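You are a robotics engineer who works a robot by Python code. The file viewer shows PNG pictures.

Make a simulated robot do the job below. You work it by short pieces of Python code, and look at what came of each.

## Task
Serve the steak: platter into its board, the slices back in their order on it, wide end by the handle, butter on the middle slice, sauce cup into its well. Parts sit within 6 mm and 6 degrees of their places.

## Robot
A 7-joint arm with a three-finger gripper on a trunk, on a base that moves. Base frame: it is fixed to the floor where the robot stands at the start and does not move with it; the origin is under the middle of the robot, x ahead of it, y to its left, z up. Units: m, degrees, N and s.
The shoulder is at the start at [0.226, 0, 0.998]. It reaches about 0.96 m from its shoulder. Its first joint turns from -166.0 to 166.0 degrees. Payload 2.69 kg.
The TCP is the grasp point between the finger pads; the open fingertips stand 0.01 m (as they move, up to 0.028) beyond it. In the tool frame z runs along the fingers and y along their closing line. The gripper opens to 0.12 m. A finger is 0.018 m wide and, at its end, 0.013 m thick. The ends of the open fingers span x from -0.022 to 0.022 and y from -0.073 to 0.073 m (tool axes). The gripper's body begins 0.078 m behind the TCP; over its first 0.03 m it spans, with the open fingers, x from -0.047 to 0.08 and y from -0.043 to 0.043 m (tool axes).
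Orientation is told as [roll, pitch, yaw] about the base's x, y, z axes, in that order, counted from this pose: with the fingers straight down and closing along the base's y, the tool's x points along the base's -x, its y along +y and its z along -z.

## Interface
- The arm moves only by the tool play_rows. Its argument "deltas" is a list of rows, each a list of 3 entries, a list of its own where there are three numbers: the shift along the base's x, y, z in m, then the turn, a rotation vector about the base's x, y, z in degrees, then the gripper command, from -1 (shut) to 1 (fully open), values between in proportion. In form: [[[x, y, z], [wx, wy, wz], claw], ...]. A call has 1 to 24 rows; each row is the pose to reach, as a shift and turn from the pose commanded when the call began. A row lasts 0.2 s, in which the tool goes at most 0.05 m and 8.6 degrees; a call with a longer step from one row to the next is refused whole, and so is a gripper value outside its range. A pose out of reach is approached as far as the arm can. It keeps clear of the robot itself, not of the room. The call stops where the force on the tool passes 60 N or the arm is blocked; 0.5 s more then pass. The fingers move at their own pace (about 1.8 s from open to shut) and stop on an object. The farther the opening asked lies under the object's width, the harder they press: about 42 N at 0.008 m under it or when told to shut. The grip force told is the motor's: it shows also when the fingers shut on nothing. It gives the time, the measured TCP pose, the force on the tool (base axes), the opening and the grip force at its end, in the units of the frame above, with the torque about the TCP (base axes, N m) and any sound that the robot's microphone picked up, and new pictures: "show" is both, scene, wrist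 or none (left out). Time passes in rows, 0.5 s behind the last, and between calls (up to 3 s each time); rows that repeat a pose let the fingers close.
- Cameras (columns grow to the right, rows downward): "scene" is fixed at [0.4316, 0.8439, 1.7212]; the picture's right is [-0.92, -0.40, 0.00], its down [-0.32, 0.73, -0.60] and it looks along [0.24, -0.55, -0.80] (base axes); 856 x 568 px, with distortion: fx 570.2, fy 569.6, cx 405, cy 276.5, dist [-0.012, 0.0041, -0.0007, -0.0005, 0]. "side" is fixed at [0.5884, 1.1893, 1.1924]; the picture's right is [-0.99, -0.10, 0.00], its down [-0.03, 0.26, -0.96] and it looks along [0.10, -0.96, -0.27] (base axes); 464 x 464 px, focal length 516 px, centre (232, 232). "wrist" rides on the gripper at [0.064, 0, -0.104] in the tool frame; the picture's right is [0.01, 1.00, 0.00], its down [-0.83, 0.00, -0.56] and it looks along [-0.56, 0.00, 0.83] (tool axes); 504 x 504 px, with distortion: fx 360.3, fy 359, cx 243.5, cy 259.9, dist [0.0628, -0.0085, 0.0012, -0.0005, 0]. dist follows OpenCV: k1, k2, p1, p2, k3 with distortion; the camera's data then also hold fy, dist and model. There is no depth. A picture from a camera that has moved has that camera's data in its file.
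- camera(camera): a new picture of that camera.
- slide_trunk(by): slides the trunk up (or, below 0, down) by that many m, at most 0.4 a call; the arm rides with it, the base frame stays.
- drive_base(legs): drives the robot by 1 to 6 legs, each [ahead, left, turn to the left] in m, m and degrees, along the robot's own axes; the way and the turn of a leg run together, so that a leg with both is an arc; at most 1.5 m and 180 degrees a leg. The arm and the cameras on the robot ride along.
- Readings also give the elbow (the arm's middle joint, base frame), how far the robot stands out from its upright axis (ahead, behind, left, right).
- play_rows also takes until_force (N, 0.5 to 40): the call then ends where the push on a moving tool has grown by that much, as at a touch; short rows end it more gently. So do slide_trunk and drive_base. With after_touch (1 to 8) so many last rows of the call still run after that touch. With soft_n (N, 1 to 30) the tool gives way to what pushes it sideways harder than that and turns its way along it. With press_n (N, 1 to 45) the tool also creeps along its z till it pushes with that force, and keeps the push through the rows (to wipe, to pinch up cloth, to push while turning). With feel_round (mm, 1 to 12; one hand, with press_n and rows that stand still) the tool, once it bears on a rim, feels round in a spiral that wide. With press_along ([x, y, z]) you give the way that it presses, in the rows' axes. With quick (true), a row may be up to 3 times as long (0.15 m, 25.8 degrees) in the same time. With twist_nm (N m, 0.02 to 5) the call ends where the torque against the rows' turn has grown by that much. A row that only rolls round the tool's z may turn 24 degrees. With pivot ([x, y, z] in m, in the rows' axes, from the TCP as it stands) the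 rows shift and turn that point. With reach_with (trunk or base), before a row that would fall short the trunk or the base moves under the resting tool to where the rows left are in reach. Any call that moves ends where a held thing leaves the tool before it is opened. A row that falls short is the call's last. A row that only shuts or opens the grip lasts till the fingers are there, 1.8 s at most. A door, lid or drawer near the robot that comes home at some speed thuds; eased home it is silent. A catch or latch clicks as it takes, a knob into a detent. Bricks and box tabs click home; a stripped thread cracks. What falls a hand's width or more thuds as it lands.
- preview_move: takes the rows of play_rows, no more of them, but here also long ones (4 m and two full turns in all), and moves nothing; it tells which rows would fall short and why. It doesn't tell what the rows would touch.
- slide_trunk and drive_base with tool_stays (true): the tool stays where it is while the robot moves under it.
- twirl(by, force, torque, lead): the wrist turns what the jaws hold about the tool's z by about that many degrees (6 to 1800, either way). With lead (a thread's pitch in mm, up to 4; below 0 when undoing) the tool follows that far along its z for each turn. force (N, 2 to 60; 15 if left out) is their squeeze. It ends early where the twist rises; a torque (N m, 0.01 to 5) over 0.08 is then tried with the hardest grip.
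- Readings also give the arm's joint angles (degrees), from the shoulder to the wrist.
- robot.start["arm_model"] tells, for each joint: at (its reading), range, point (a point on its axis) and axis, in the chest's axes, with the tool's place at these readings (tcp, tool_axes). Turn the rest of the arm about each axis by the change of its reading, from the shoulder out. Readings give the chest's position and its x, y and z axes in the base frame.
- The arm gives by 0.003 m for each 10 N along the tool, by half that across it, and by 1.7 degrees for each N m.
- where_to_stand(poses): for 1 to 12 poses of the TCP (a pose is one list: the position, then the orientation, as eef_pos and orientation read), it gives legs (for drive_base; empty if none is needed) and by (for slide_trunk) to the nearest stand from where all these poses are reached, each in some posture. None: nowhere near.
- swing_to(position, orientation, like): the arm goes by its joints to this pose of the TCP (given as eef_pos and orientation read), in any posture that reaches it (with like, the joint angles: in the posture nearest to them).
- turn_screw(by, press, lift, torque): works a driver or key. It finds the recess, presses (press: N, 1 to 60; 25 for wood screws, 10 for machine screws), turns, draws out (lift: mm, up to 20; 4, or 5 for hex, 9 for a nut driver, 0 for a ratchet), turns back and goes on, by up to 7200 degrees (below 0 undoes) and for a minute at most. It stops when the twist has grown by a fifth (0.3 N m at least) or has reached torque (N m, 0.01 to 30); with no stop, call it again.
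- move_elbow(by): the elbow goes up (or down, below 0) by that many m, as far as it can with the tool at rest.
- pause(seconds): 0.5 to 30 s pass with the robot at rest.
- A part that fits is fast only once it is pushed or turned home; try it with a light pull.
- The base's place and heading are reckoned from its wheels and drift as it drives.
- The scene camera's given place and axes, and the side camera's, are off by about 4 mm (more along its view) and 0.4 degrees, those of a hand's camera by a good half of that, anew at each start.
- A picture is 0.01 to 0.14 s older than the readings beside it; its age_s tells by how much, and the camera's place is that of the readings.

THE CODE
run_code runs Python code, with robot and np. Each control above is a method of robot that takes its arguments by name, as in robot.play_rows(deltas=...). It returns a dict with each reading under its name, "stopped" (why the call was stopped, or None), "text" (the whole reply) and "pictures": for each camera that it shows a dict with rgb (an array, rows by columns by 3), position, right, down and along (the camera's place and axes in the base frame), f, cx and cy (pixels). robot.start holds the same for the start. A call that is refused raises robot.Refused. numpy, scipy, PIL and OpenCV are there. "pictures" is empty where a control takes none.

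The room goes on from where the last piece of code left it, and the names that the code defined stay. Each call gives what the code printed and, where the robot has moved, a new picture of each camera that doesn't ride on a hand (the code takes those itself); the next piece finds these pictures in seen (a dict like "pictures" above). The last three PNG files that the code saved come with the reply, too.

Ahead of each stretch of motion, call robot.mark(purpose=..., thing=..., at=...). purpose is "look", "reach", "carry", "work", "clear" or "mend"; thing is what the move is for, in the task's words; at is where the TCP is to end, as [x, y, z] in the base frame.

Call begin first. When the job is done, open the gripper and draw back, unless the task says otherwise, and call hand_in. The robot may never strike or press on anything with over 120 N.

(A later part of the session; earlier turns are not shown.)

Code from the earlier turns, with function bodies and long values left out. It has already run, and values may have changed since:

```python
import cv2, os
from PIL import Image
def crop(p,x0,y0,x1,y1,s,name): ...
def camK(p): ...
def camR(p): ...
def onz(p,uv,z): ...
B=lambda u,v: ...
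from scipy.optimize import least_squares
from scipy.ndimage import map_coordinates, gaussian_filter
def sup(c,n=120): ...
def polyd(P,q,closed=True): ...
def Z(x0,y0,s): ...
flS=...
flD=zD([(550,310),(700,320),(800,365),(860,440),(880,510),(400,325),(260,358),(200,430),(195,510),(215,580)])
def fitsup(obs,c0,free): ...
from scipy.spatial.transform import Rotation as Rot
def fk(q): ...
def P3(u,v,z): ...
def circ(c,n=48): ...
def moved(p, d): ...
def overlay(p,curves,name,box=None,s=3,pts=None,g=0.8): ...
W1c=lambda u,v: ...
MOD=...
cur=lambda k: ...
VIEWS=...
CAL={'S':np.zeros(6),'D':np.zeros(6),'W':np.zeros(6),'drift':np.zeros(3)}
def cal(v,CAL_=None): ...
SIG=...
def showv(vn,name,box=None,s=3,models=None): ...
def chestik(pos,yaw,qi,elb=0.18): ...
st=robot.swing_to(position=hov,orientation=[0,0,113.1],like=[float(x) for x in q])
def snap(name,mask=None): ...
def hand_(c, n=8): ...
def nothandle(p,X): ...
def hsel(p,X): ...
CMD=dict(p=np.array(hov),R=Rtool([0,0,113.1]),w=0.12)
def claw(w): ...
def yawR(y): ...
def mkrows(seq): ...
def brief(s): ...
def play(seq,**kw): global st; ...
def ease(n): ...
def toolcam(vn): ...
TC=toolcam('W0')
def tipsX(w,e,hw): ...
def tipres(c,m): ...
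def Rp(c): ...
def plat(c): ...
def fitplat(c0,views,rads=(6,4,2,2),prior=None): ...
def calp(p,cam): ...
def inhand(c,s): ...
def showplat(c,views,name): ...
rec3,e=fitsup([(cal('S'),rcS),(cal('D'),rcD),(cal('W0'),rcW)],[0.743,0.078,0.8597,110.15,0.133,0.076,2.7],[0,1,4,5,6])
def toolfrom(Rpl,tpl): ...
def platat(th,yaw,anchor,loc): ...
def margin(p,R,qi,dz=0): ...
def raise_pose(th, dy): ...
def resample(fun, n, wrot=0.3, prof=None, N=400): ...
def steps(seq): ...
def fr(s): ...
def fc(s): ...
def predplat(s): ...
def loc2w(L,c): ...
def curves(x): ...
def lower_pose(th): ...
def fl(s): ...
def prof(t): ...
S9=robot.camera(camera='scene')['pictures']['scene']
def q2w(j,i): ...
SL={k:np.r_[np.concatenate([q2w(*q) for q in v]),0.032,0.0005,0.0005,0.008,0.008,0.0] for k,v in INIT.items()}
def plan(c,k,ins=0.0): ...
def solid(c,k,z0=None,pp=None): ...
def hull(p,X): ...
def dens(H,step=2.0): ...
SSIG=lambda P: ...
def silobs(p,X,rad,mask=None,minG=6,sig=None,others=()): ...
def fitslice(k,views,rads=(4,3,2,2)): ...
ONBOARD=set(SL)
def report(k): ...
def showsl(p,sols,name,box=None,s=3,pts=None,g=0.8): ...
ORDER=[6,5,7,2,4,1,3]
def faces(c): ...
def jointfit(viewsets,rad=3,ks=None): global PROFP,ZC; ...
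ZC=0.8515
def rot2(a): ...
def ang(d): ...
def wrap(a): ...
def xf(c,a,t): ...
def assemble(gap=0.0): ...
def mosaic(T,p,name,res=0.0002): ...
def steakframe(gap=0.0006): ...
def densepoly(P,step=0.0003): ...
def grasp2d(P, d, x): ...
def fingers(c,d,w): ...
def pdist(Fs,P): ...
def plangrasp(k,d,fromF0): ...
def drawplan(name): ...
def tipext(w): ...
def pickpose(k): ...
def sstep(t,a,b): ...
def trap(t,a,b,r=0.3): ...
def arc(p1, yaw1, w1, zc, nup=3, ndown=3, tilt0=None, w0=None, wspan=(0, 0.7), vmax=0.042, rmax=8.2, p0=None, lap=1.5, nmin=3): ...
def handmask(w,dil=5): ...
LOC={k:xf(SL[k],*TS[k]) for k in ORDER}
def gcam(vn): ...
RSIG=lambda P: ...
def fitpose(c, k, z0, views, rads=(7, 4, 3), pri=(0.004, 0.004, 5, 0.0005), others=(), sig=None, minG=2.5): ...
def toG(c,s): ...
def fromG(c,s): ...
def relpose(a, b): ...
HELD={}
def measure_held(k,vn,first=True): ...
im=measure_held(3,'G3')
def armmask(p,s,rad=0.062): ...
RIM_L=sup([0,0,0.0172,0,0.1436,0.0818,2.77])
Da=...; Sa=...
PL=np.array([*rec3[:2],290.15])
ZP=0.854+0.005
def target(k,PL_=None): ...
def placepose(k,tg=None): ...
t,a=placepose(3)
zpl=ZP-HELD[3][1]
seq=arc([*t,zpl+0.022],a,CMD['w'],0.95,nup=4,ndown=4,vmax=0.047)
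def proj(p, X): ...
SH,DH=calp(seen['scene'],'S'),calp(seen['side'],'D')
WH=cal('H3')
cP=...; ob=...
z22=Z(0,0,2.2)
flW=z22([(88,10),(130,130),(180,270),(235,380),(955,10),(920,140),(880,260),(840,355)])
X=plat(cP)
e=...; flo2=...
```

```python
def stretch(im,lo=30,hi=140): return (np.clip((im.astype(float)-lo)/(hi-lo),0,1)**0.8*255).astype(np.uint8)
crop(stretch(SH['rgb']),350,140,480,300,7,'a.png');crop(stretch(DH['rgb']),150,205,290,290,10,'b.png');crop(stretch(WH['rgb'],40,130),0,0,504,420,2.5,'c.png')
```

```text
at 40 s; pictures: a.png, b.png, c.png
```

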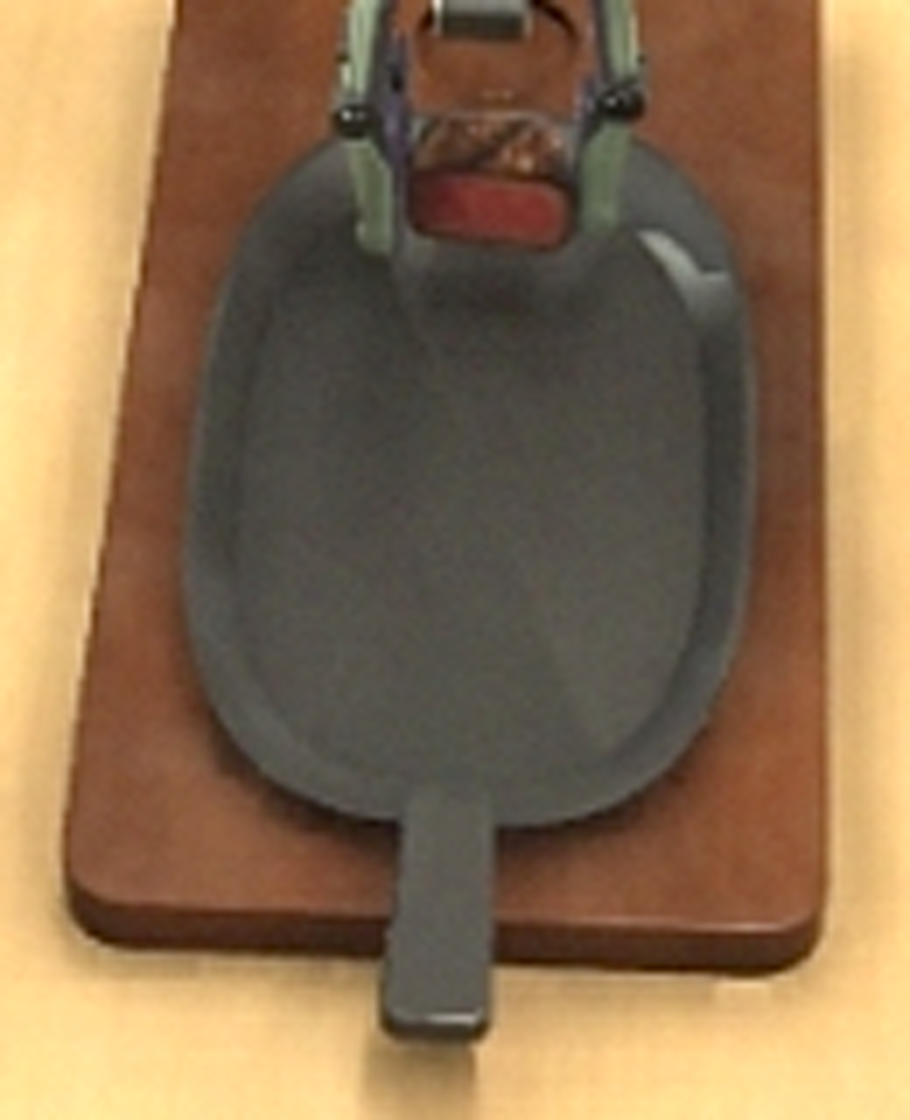

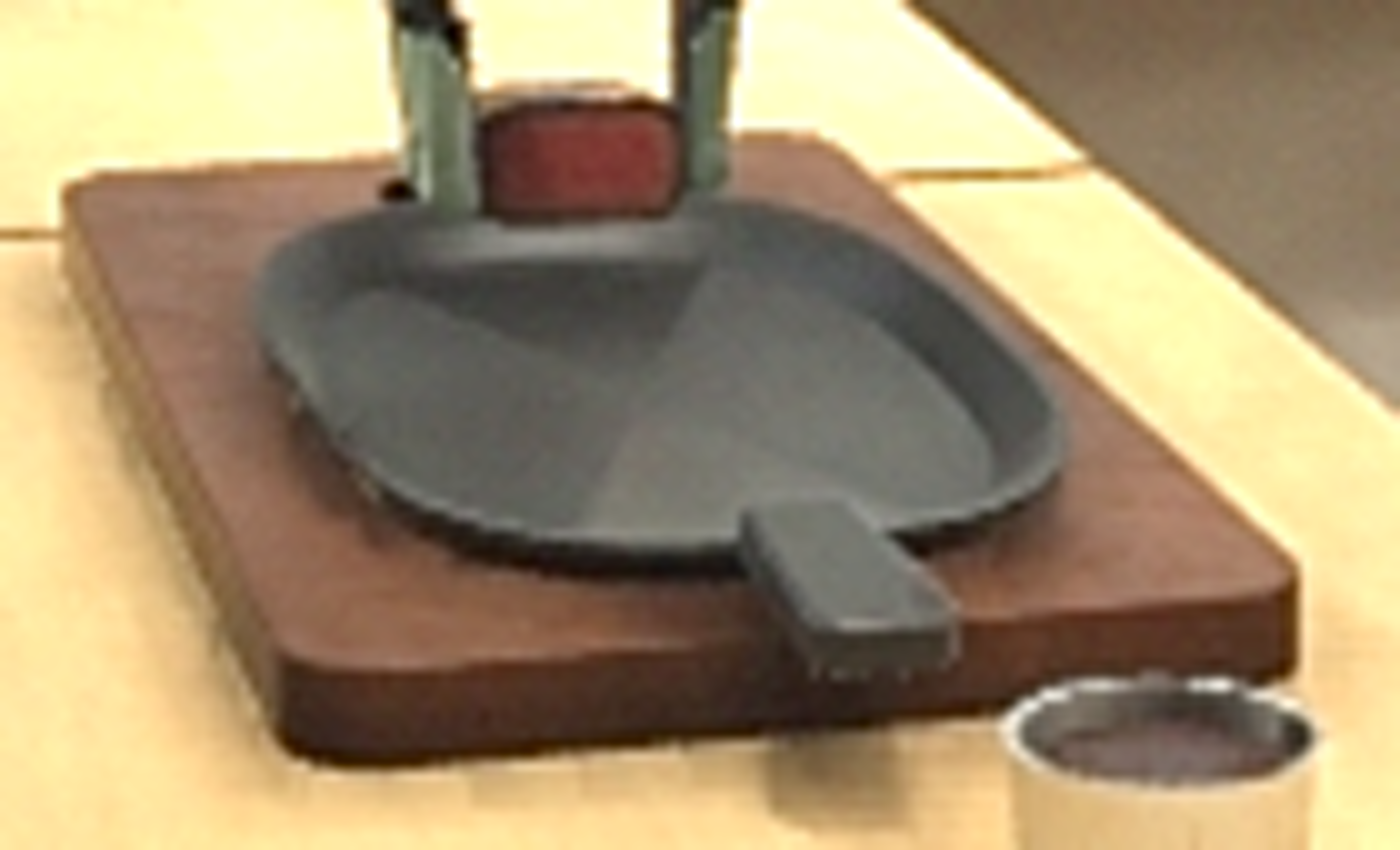

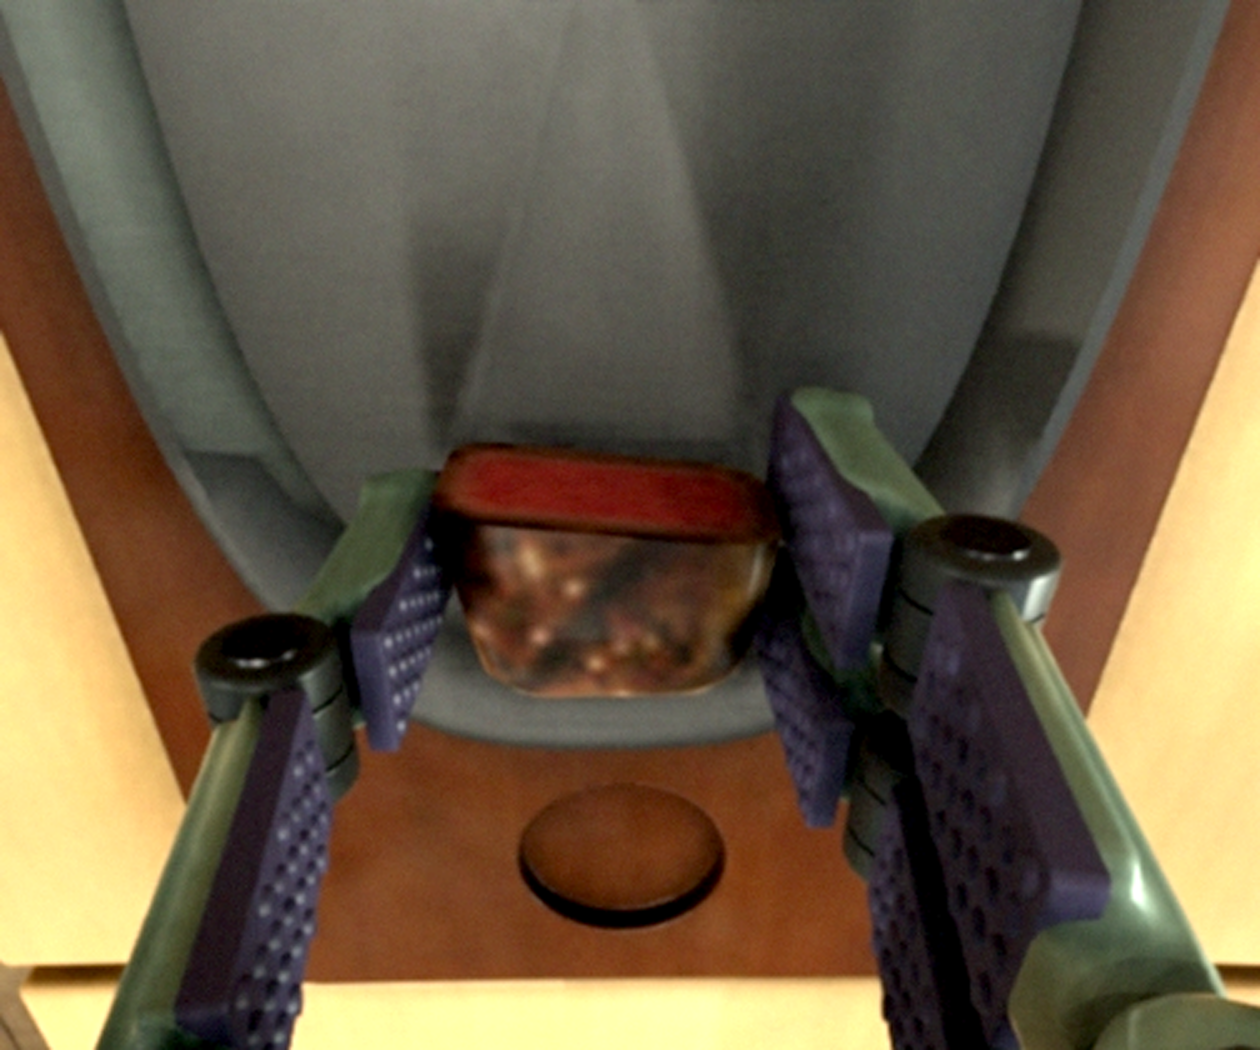

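```python
zs=Z(350,140,7);zd=Z(150,205,10);zw=Z(0,0,2.5)
rS=zs([(300,158),(240,205),(208,300),(190,430),(182,560),(197,670),(245,760),(330,812),(540,826),(630,803),(700,735),(742,620),(757,460),(754,320),(725,215),(665,152)])
rD=zd([(370,208),(290,242),(250,300),(275,365),(335,440),(420,508),(540,543),(680,551),(950,525),(1035,490),(1068,440),(1040,380),(960,300),(870,232),(770,203)])
rW=zw([(0,72),(60,215),(120,370),(190,505),(260,600),(430,727),(520,745),(620,750),(720,743),(770,734),(1020,515),(1085,385),(1150,225),(1228,5)])
fS=zs([(262,310),(243,430),(236,560),(250,670),(295,745),(680,300),(703,400),(705,520),(690,630),(655,720),(610,760)])
fD=zd([(440,268),(560,260),(700,260),(820,285),(900,345),(970,420),(993,470),(350,297),(315,335)])
fWp=zw([(128,5),(165,130),(205,270),(260,400),(320,500),(1080,5),(1050,130),(1005,260),(960,385),(915,465)])
def f(x):
    c=x[:6];Xr=loc2w(sup([0,0,0.0172,0,x[9],x[10],2.77],200),c);Xf=loc2w(sup([0,0,x[6],0,x[7],x[8],2.77],200),c)
    return np.concatenate([polyd(proj(p,Xr),q)*w for p,q,w in((SH,rS,1),(DH,rD,1),(WH,rW,.6))]+[polyd(proj(p,Xf),q)*w for p,q,w in((SH,fS,.6),(DH,fD,.8),(WH,fWp,.5))]+[[(x[9]-.1436)/.002,(x[10]-.0818)/.001]])
r=least_squares(f,[0.7403,0.0807,0.854,290,0,0,0.006,0.122,0.068,.1436,.0818],x_scale=[.001]*3+[1]*3+[.001]*5,loss='soft_l1',f_scale=0.5);print(r.x,np.sqrt(np.mean(r.fun**2)));xP=r.x
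print('floor z',xP[2]+xP[6],'rim z',xP[2]+0.0172,'off the recess',(xP[:2]-rec3[:2])@rot2(290.15))
bW=zw([(0,335),(90,565),(180,800),(310,983),(600,979),(870,975),(1088,715),(1170,500),(1258,262)])
print('board in the wrist picture',np.round(((onz(WH,bW,0.8597)[:,:2]-MOD['bd'][1][:2])@rot2(MOD['bd'][1][3])).T*1000,1))
wW=zw([(518,855),(530,890),(570,918),(620,928),(670,918),(712,888),(726,855),(712,818),(670,791),(620,783),(570,792),(532,820)])
wS=np.array([B(*q) for q in[(678,103),(690,82),(724,72),(758,82),(771,103),(755,126),(724,135),(692,126)]])
def g(x): return np.concatenate([polyd(proj(WH,circ([x[0],x[1],0.8597,x[2]])),wW),0.5*polyd(proj(cal('S'),circ([x[0],x[1],0.8597,x[2]])),wS)])
r=least_squares(g,[0.81,-0.1,0.026],x_scale=0.001);print('well',r.x,np.round(r.fun,1));MOD['well'][1]=np.array([*r.x[:2],0.8597,r.x[2]])
for z in(0.852,0.854,0.856): print(z,np.linalg.norm(onz(WH,zw([(620,910)]),z)[0,:2]-r.x[:2]))
print('well from S alone',onz(cal('S'),[B(724,103)],0.8597))
```

```text
[  0.7392   0.0798   0.8541 289.2894  -0.084   -0.6564   0.0054   0.1236   0.068    0.1442   0.0821] 0.6782796694966267
floor z 0.8594937271494834 rim z 0.8713160345969748 off the recess [ 0.002  -0.0026]
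board in the wrist picture [[ -22.8  -67.2 -131.1 -201.5 -202.  -200.8 -108.3  -56.   -14. ]
 [ 107.3  107.6  107.5   90.1    8.4  -67.7 -102.6 -103.1 -102.5]]
well [ 0.8054 -0.099   0.0263] [-0.1 -0.2  0.1 -0.2  0.3  0.4 -0.4 -0.2  0.3  0.3 -0.1  0.1 -0.3 -0.   0.2  0.4  0.4  0.1 -0.3 -0.5]
0.852 0.02841126798431456
0.854 0.026030474858271462
0.856 0.023649807889406346
well from S alone [[ 0.8064 -0.0967  0.8597]]
at 40 s; pictures: none, as the robot has not moved
```

```python
PL=np.array([0.7392,0.0799,289.5]);ZP=0.8595
im=measure_held(3,'H3',False);Image.fromarray(im).save('a.png')
t,a=placepose(3);zpl=ZP-HELD[3][1];print(t,a,zpl)
err=np.array(st['eef_pos'])-CMD['p'];print(err)
pg=np.array([*t,zpl])-0.5*err*[1,1,0];p0=CMD['p'].copy()
play([(p0+(pg-p0)*s,a,CMD['w']) for s in(0.3,0.7,0.93,1)]);YAW=a
snap('P3',handmask(st['grip_width']))
```

```text
slice 3 shift mm [-0.2 -0.4  0.7] turn -0.2 med px 0.28 [77]
[0.7664 0.0039] 288.17834342535065 0.8942206256033137
[-0.0008 -0.001   0.    ]
{'stopped': None, 'clock': 40.8, 'eef_pos': [0.7663, 0.0027, 0.8944], 'orientation': [0.0, 0.0, -72.0], 'force': [0.5, -1.7, 1.9], 'ft_torque': [0.02, -0.01, 0.02], 'grip_width': 0.0499, 'grasp_force': 27.6, 'joint angles': [103.5, 101.8, -75.3, 120.4, -72.2, 96.4, -69.6], 'elbow': [0.4671, -0.1928, 1.0801]}
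["joints allow a turn about the tool's z of: [80.0, -100.0]"]
at 41 s; pictures: scene, side, a.png
```

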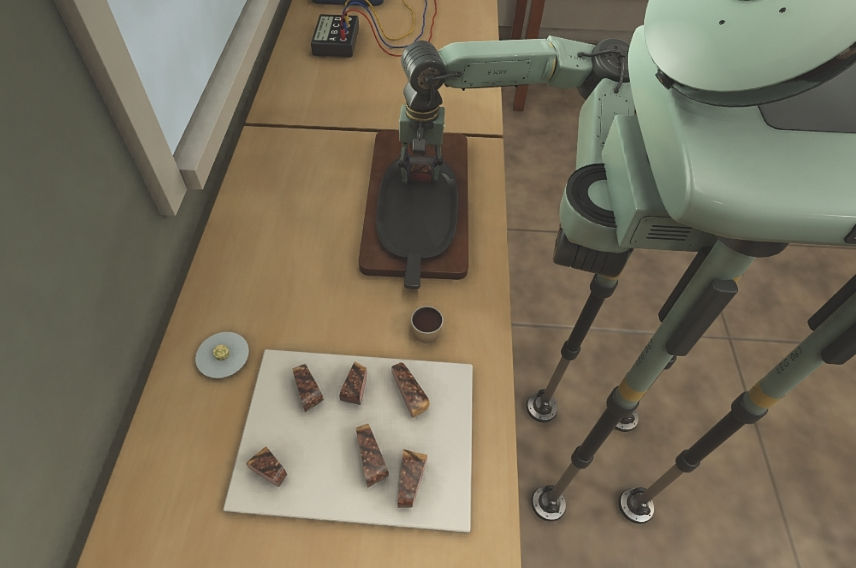

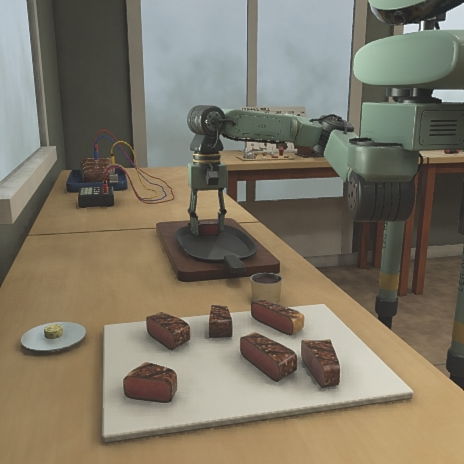

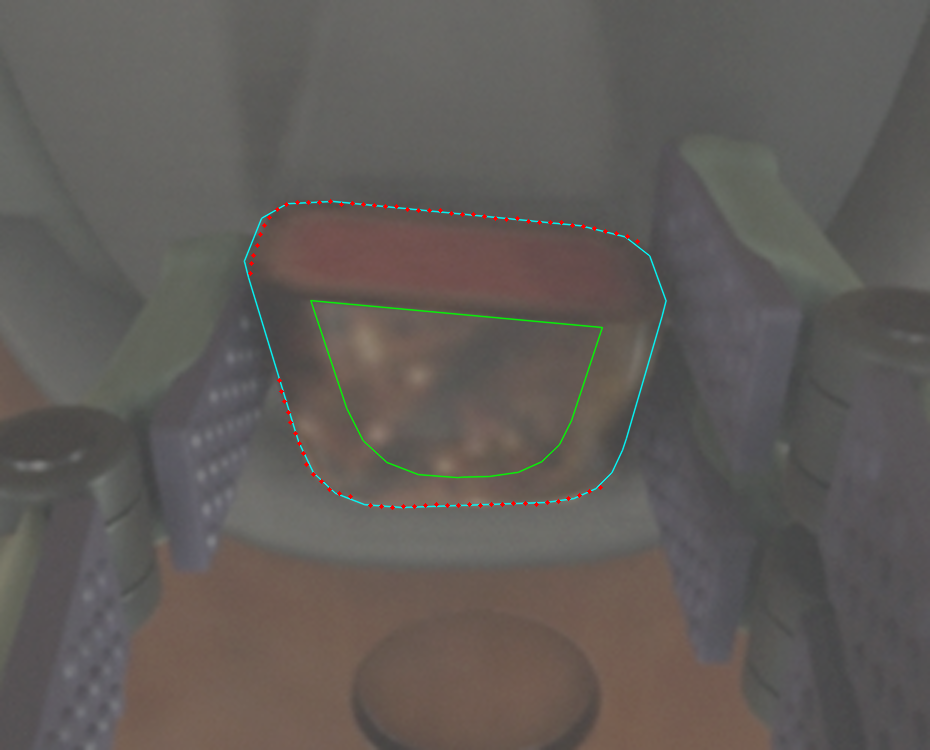

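```python
PLACED={}
NAMES={3:'tip slice',1:'sixth slice',4:'fifth slice',2:'middle slice',7:'third slice',5:'second slice',6:'wide end slice'}
TIPH={3:.007,1:.007,4:.007,2:.007,7:.008,5:.009,6:.012}
ZP=0.860
def arc(p1,yaw1,w1,zc,nup=4,ndown=4,w0=None,wspan=(0,0.7),vmax=0.047,rmax=8.3,lap=1.5,nmin=3,nmax=24):
    p0=CMD['p'].copy();p1=np.array(p1,float);w0=CMD['w'] if w0 is None else w0
    n0=max(np.linalg.norm((p1-p0)[:2])/vmax,abs(yaw1-YAW)/rmax);a=max(nup-lap,0);d=max(ndown-lap,0)
    for r in(0.28,0.25,0.2,0.16,0.12):
        n=int(np.ceil(a+max(n0/(1-r),nmin)+d))
        if n<=nmax:break
    b=n-d;T0=Rot.from_matrix(CMD['R']@yawR(YAW).T).as_rotvec();seq=[]
    for i in range(1,n+1):
        h=float(trap(i,a,b,r));p=p0+(p1-p0)*h
        p[2]=p0[2]+(zc-p0[2])*(sstep(i,0,nup) if nup else h)+(p1[2]-zc)*(sstep(i,n-ndown,n) if ndown else h)
        R=Rot.from_rotvec(T0*(1-h)).as_matrix()@yawR(YAW+(yaw1-YAW)*h)
        seq.append((p,R,w0+(w1-w0)*float(np.clip((i/n-wspan[0])/(wspan[1]-wspan[0]),0,1))))
    return seq
def goodyaw(y): return (y-140)%360+140
def fetch(prev,k,dopen=0.012):
    global YAW
    PLACED[prev]=fromG(HELD[prev][0],st);ONBOARD.discard(prev)
    a,t=relpose(target(prev),PLACED[prev]);print('placed',prev,'off mm',np.round((PLACED[prev][:8]-target(prev)[:8]).reshape(4,2).mean(0)@rot2(PL[2])*1000,1),'deg',round(a,1))
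    wo=st['grip_width']+dopen
    robot.mark(purpose='clear',thing=NAMES[prev],at=[float(x) for x in CMD['p']+[0,0,0.05]])
    play([(CMD['p'],CMD['R'],wo)])
    c,y,w=pickpose(k);y=goodyaw(y);zg=ZC+TIPH[k]+tipext(w)
    robot.mark(purpose='reach',thing=NAMES[k],at=[float(c[0]),float(c[1]),float(zg)])
    seq=arc([*c,zg+0.035],y,w+0.016,0.95,nup=4,ndown=3,wspan=(0.2,0.7));print(len(seq),[x.max() for x in steps(seq)])
    play(seq);YAW=y
    if st['stopped']: return
    vn='A%d'%k;snap(vn,handmask(st['grip_width']))
    c1,z1,ob=fitpose(SL[k],k,ZC,[(cal(vn),VIEWS[vn]['mask'],1,1)],pri=(0.004,0.004,5,0.0003),others=[solid(SL[j],j) for j in ONBOARD if j!=k])
    imA=showsl(cal(vn),[solid(c1,k,z1)],None,(60,60,440,360),2.2,ob[0][1],0.7)
    an,tt=relpose(SL[k],c1)
    if np.linalg.norm(rot2(an)@c+tt-c)>0.005 or abs(an)>5: Image.fromarray(imA).save('a.png');print('check!');return
    c=rot2(an)@c+tt;y+=an;err=(np.array(st['eef_pos'])-CMD['p'])*[1,1,0]
    pg=np.array([*c,zg])-0.6*err;p0=CMD['p'].copy()
    play([(p0+(pg-p0)*s,y,w+0.016) for s in ease(3)]+[(pg,y,w-0.005)]*2);YAW=y
    snap('G%d'%k,handmask(st['grip_width']))
    keep=SL[k];SL[k]=c1;imG=measure_held(k,'G%d'%k);SL[k]=keep
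    Image.fromarray(np.hstack([imA,cv2.resize(imG,(818,660))])).save('a.png')
fetch(3,1)
```

```text
placed 3 off mm [ 1.1 -0.5] deg -0.2
{'stopped': None, 'clock': 41.4, 'eef_pos': [0.7663, 0.0027, 0.8944], 'orientation': [0.0, 0.0, -72.0], 'force': [-0.7, 0.7, -1.2], 'ft_torque': [-0.01, 0.0, 0.03], 'grip_width': 0.0621, 'grasp_force': 0.1, 'joint angles': [103.5, 101.8, -75.3, 120.4, -72.2, 96.4, -69.6], 'elbow': [0.4645, -0.1916, 1.0788]}
['mean force: [0.16, -0.13, 0.29]', "joints allow a turn about the tool's z of: [80.0, -100.0]"]
24 [np.float64(0.046), np.float64(2.3)]
{'stopped': None, 'clock': 46.6, 'eef_pos': [0.7344, 0.669, 0.9202], 'orientation': [0.0, -0.1, -104.7], 'force': [0.3, 0.3, -0.4], 'ft_torque': [0.04, -0.04, 0.01], 'grip_width': 0.0738, 'grasp_force': 0.1, 'joint angles': [-2.6, 109.9, -94.0, 68.0, -69.9, 94.0, 14.5], 'elbow': [0.6984, 0.3121, 1.1189]}
["joints allow a turn about the tool's z of: [160.0, -180.0]"]
slice 1 shift mm [-1.3  0.7 -2. ] turn 0.7 med px 0.32 [107]
{'stopped': None, 'clock': 48.6, 'eef_pos': [0.7336, 0.6696, 0.8838], 'orientation': [0.1, -0.1, -103.7], 'force': [-0.1, -0.2, -0.1], 'ft_torque': [0.01, -0.03, -0.02], 'grip_width': 0.0583, 'grasp_force': 22.4, 'joint angles': [-2.0, 107.4, -95.5, 70.6, -71.7, 90.9, 14.8], 'elbow': [0.7098, 0.3094, 1.1009]}
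['mean force: [0.0, 0.13, 0.03]', "joints allow a turn about the tool's z of: [160.0, -180.0]"]
slice 1 shift mm [-0.5 -0.4 -0.6] turn 1.0 med px 0.3 [86]
at 49 s; pictures: scene, side, a.png
```

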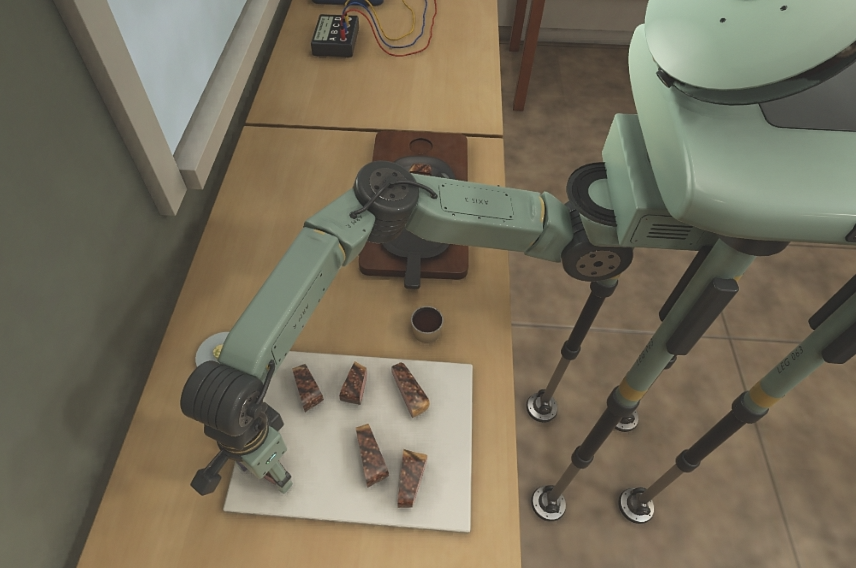

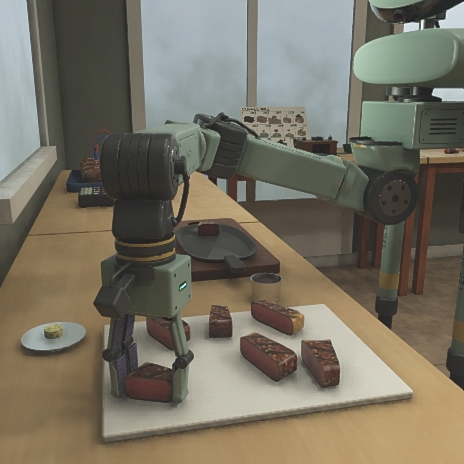

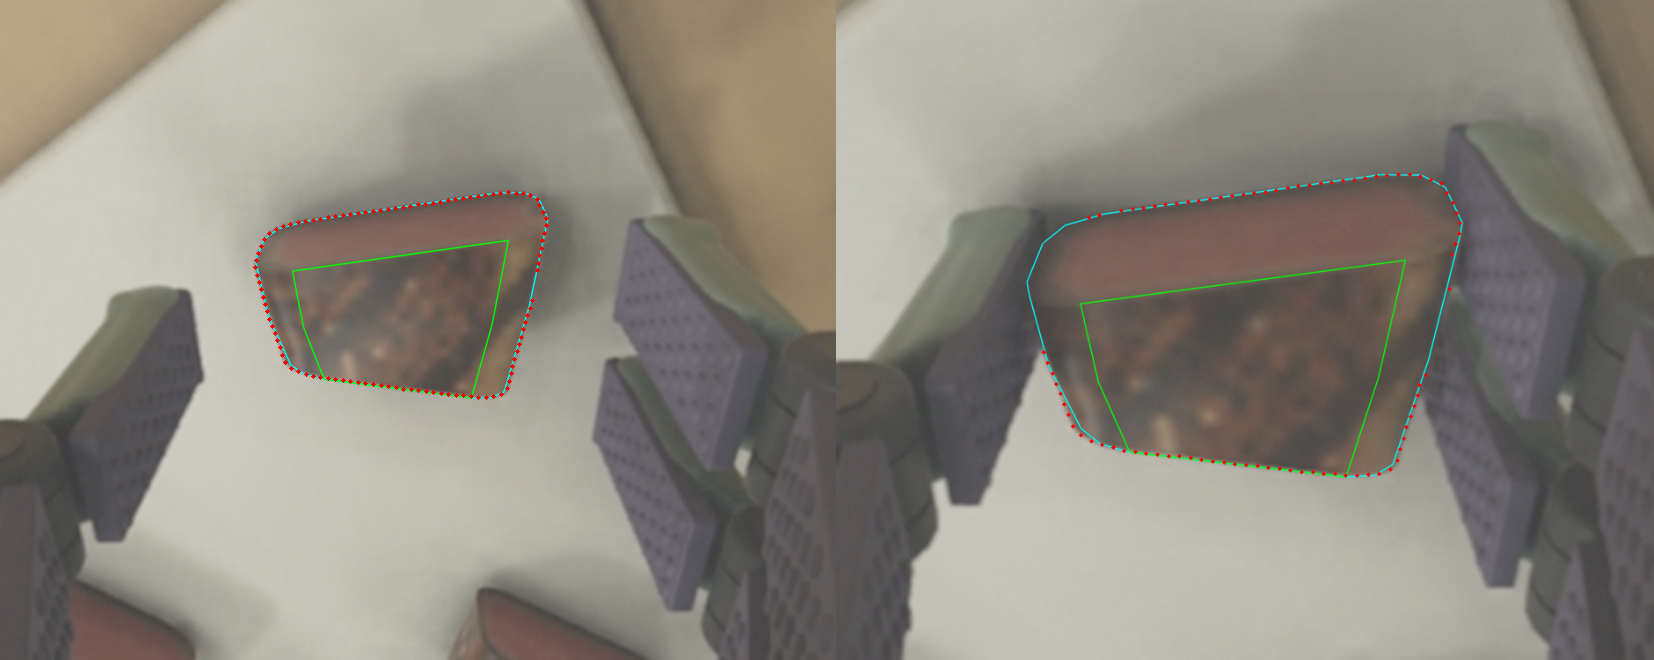

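```python
TS=steakframe(0.0);LOC={k:xf(SL[k],*TS[k]) for k in ORDER}
ZPICK={1:CMD['p'][2]}
def nexttarget(k,gap=0.0,pull=0.35):
    j=ORDER[ORDER.index(k)+1];a,t=relpose(LOC[j],PLACED[j]);c=xf(LOC[k],a,t)
    g=target(k);an,_=relpose(c,g);q=c[:8].reshape(4,2);m=(q[1]+q[2])/2;d=(q[1]-q[2])/np.linalg.norm(q[1]-q[2]);n=np.array([d[1],-d[0]])
    an=float(np.clip(an*pull,-0.5,0.5));qg=g[:8].reshape(4,2);sl=float(np.clip(((qg[1]+qg[2])/2-m)@d*pull,-0.0006,0.0006))
    back=gap+abs(np.radians(an))*np.linalg.norm(q[1]-q[2])/2
    return xf(c,an,m-rot2(an)@m+sl*d-back*n)
def bring(k,back=0.016,h=0.008):
    global YAW
    t,a=placepose(k,nexttarget(k));z=ZPICK[k]+0.009;axp=rot2(PL[2])[:,0]
    robot.mark(purpose='carry',thing=NAMES[k],at=[float(t[0]),float(t[1]),float(z)])
    seq=arc([*(t-back*axp),z+h],a,CMD['w'],0.945,nup=4,ndown=4,lap=1.5);print(len(seq),[x.max() for x in steps(seq)])
    play(seq);YAW=a
    vn='H%d'%k;snap(vn,handmask(st['grip_width']))
    j=ORDER[ORDER.index(k)+1]
    c,zz=HELD[k]
    sols=[solid(c,k,zz)]+[solid(toG(PLACED[i],st),i,ZP-st['eef_pos'][2]) for i in PLACED]
    p=gcam(vn);p2=dict(p);p2['rgb']=stretch(p['rgb'],25,130)
    Image.fromarray(np.hstack([showsl(p2,sols,None,(70,120,420,420),2.4,None,1),showsl(p2,[],None,(70,120,420,420),2.4,None,1)])).save('a.png')
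bring(1)
```

```text
axis 8.827983771643034 length 0.20086530471394914 mid dev [ 0.4 -1.1 -1.1  0.9  0.9  0.1  0.1  0.5  0.5 -0.6 -0.6 -0.1 -0.1  0.1]
24 [np.float64(0.046), np.float64(2.5)]
{'stopped': None, 'clock': 53.9, 'eef_pos': [0.7515, 0.0447, 0.8995], 'orientation': [0.0, 0.0, -69.6], 'force': [-0.2, 0.0, -1.1], 'ft_torque': [0.0, 0.02, -0.02], 'grip_width': 0.0583, 'grasp_force': 22.5, 'joint angles': [101.0, 101.9, -72.9, 125.1, -70.3, 96.8, -64.2], 'elbow': [0.4808, -0.1894, 1.0829]}
["joints allow a turn about the tool's z of: [70.0, -110.0]"]
at 54 s; pictures: scene, side, a.png
```

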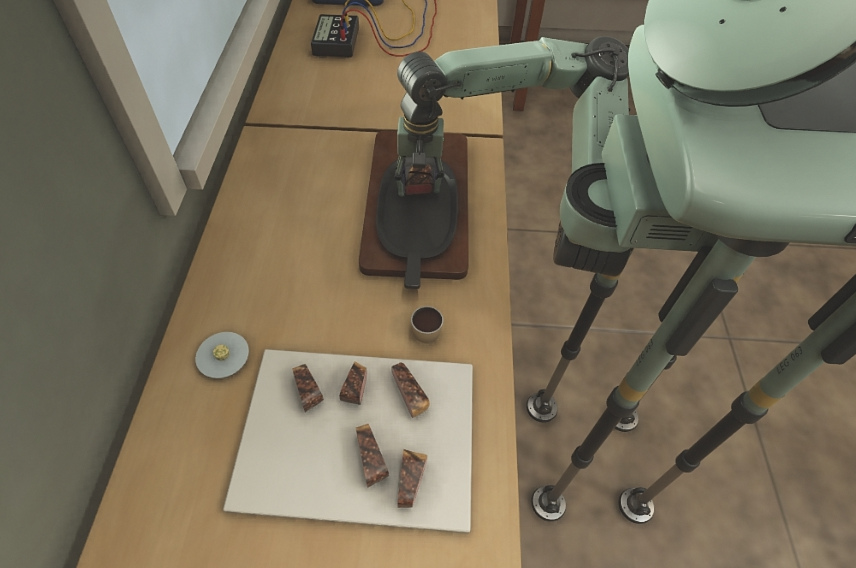

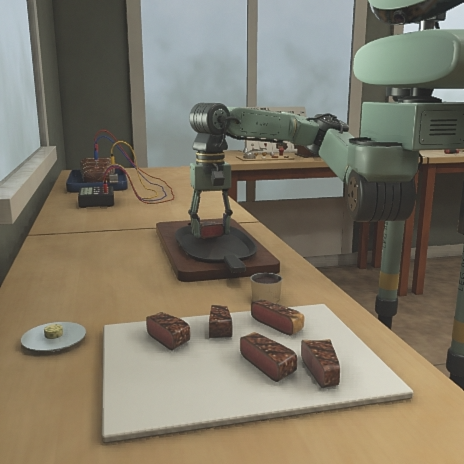

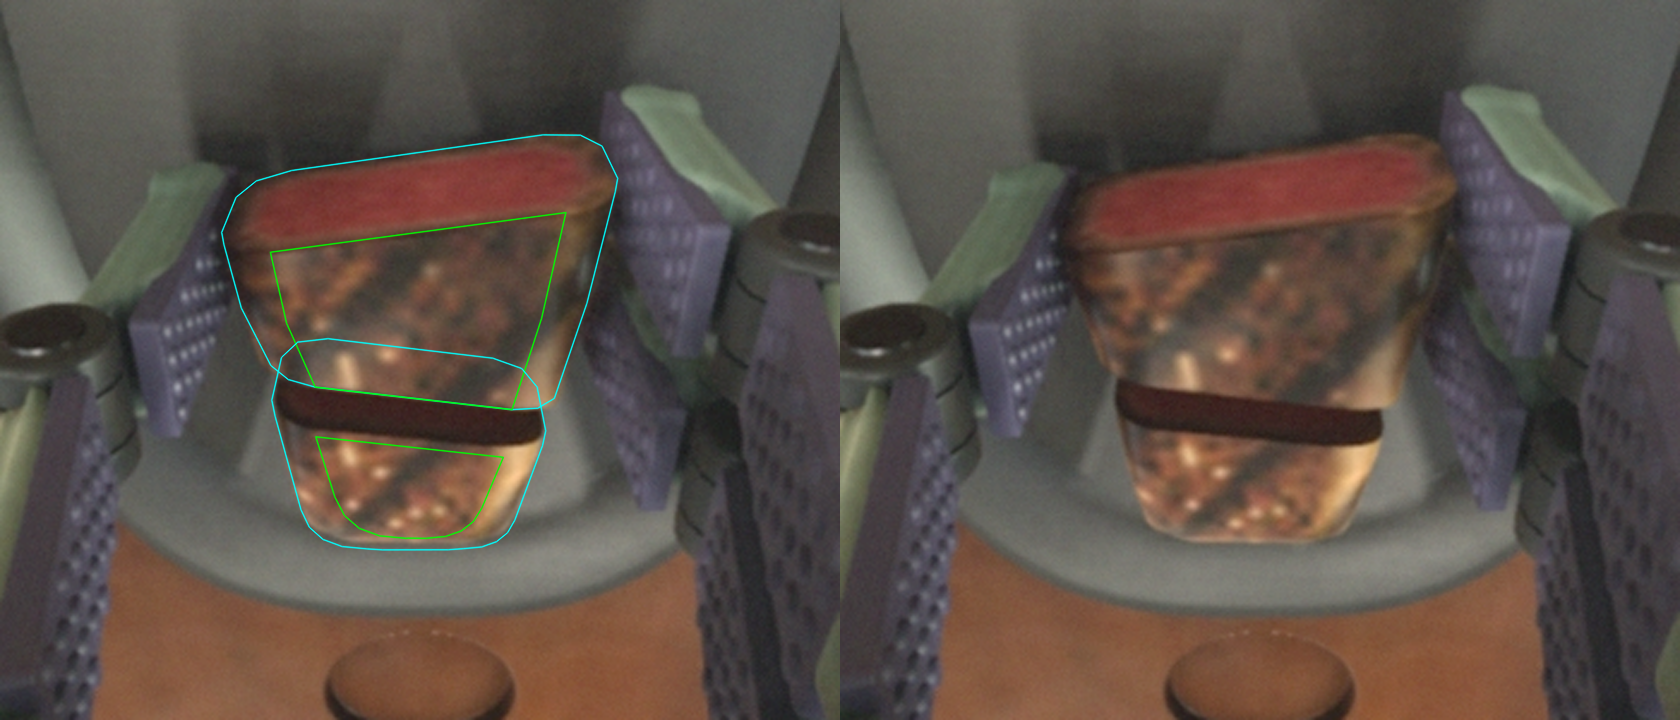

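```python
def topedge(c,k,z0,face,n=16):
    q=c[:8].reshape(4,2);F,L=(q[0],q[3]) if face==0 else (q[1],q[2]);Ln=np.linalg.norm(L-F);s=np.linspace(0.011/Ln,1-0.011/Ln,n)
    return np.c_[F+(L-F)*s[:,None],np.full(n,z0+c[8])]
def lineobs(p,X,rad,sig,minG=2):
    uv=proj(p,X);im=gaussian_filter(p['rgb'].astype(float),(0.7,1.5,0));s=np.arange(-rad-1,rad+1.01,.1)
    pr=np.stack([map_coordinates(im[...,c],[uv[:,1:]+s,uv[:,:1]+0*s],order=1) for c in range(3)],-1)
    g=sig(pr);g=g[:,20:]-g[:,:-20];k=g.argmax(1);ok=(k>0)&(k<g.shape[1]-1)&(g.max(1)>minG)
    return np.c_[uv[:,0],uv[:,1]+s[10:-10][k]][ok]
def est(): # best guess of the true hand pose
    return dict(eef_pos=(np.array(st['eef_pos'])+CMD['p'])/2,orientation=[0,0,YAW+wrap(st['orientation'][2]-YAW)/2])
def neighbour(k,vn):
    j=ORDER[ORDER.index(k)+1];p=gcam(vn);s=est();z0=ZP-s['eef_pos'][2];c0=toG(PLACED[j],s);ctr=c0[:8].reshape(4,2).mean(0)
    mk=lambda x:xf(c0,x[2],ctr-rot2(x[2])@ctr+x[:2]);x=np.zeros(3)
    oth=[solid(HELD[k][0],k,HELD[k][1])];m=handmask(st['grip_width'],1);m[300:420,150:340]=False
    rest=[i for i in PLACED if i!=j]
    for rad in(7,4,3):
        oth2=oth+[solid(toG(PLACED[i],s),i,z0) for i in rest]
        e=silobs(p,solid(mk(x),j,z0),rad,m,minG=3,sig=lambda P:P[...,2]-P[...,0],others=oth2)
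        l=lineobs(p,topedge(mk(x),j,z0,0),rad,lambda P:P[...,1])
        f=lambda x:np.concatenate([polyd(hull(p,solid(mk(x),j,z0)),e)*0.7 if len(e) else [],polyd(proj(p,topedge(mk(x),j,z0,0)),l,False)*1.2 if len(l) else [],x/[.003,.002,2]])
        r=least_squares(f,x,x_scale=[.001,.001,1],loss='cauchy',f_scale=0.8);x=r.x
    print('neighbour',j,'shift mm',np.round(x[:2]*1000,1),'turn',round(x[2],1),'med',round(np.median(np.abs(r.fun)),2),len(e),len(l))
    p2=dict(p);p2['rgb']=stretch(p['rgb'],25,130)
    im=showsl(p2,[oth[0],solid(mk(x),j,z0)],None,(70,120,420,420),2.4,np.vstack([e,l]),1)
    return fromG(mk(x),s),im,x
def home(k,gap=0.0):
    global YAW
    t,a=placepose(k,nexttarget(k,gap));z=ZPICK[k]+0.009;s=est()
    pg=np.array([*(t+CMD['p'][:2]-s['eef_pos'][:2]),z]);a=a+wrap(YAW-s['orientation'][2]);p0=CMD['p'].copy();print('slide',(pg-p0)[:2]@rot2(PL[2])*1000,'turn',a-YAW)
    seq=[(np.r_[p0[:2]+(pg-p0)[:2]*u,z+(p0[2]-z)*v],YAW+(a-YAW)*min(1,u*1.3),CMD['w']) for u,v in((.25,.7),(.62,.33),(.88,.17),(1,.12),(1,0))]
    play(seq);YAW=a;vn='P%d'%k;snap(vn,handmask(st['grip_width']))
    p=gcam(vn);p2=dict(p);p2['rgb']=stretch(p['rgb'],25,130);s=est()
    sols=[solid(HELD[k][0],k,HELD[k][1])]+[solid(toG(PLACED[i],s),i,ZP-s['eef_pos'][2]) for i in PLACED]
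    return showsl(p2,sols,None,(70,120,420,420),2.4,None,1),showsl(p2,[],None,(70,120,420,420),2.4,None,1)
cn,im,x=neighbour(1,'H1');Image.fromarray(im).save('a.png')
assert np.abs(x[:2]).max()<0.004 and abs(x[2])<3
PLACED[3]=cn
Image.fromarray(np.hstack(home(1))).save('b.png')
```

```text
neighbour 3 shift mm [-1.2 -0.4] turn 0.3 med 0.35 48 16
slide [14.2823 -0.5062] turn 0.22038812057792256
{'stopped': None, 'clock': 55.1, 'eef_pos': [0.7548, 0.0313, 0.8953], 'orientation': [0.0, 0.1, -69.2], 'force': [0.3, 0.2, -0.3], 'ft_torque': [-0.02, -0.04, 0.03], 'grip_width': 0.0583, 'grasp_force': 22.4, 'joint angles': [102.0, 101.0, -73.7, 124.1, -71.6, 96.9, -66.9], 'elbow': [0.4747, -0.1929, 1.076]}
["joints allow a turn about the tool's z of: [80.0, -110.0]"]
at 55 s; pictures: scene, side, a.png, b.png
```

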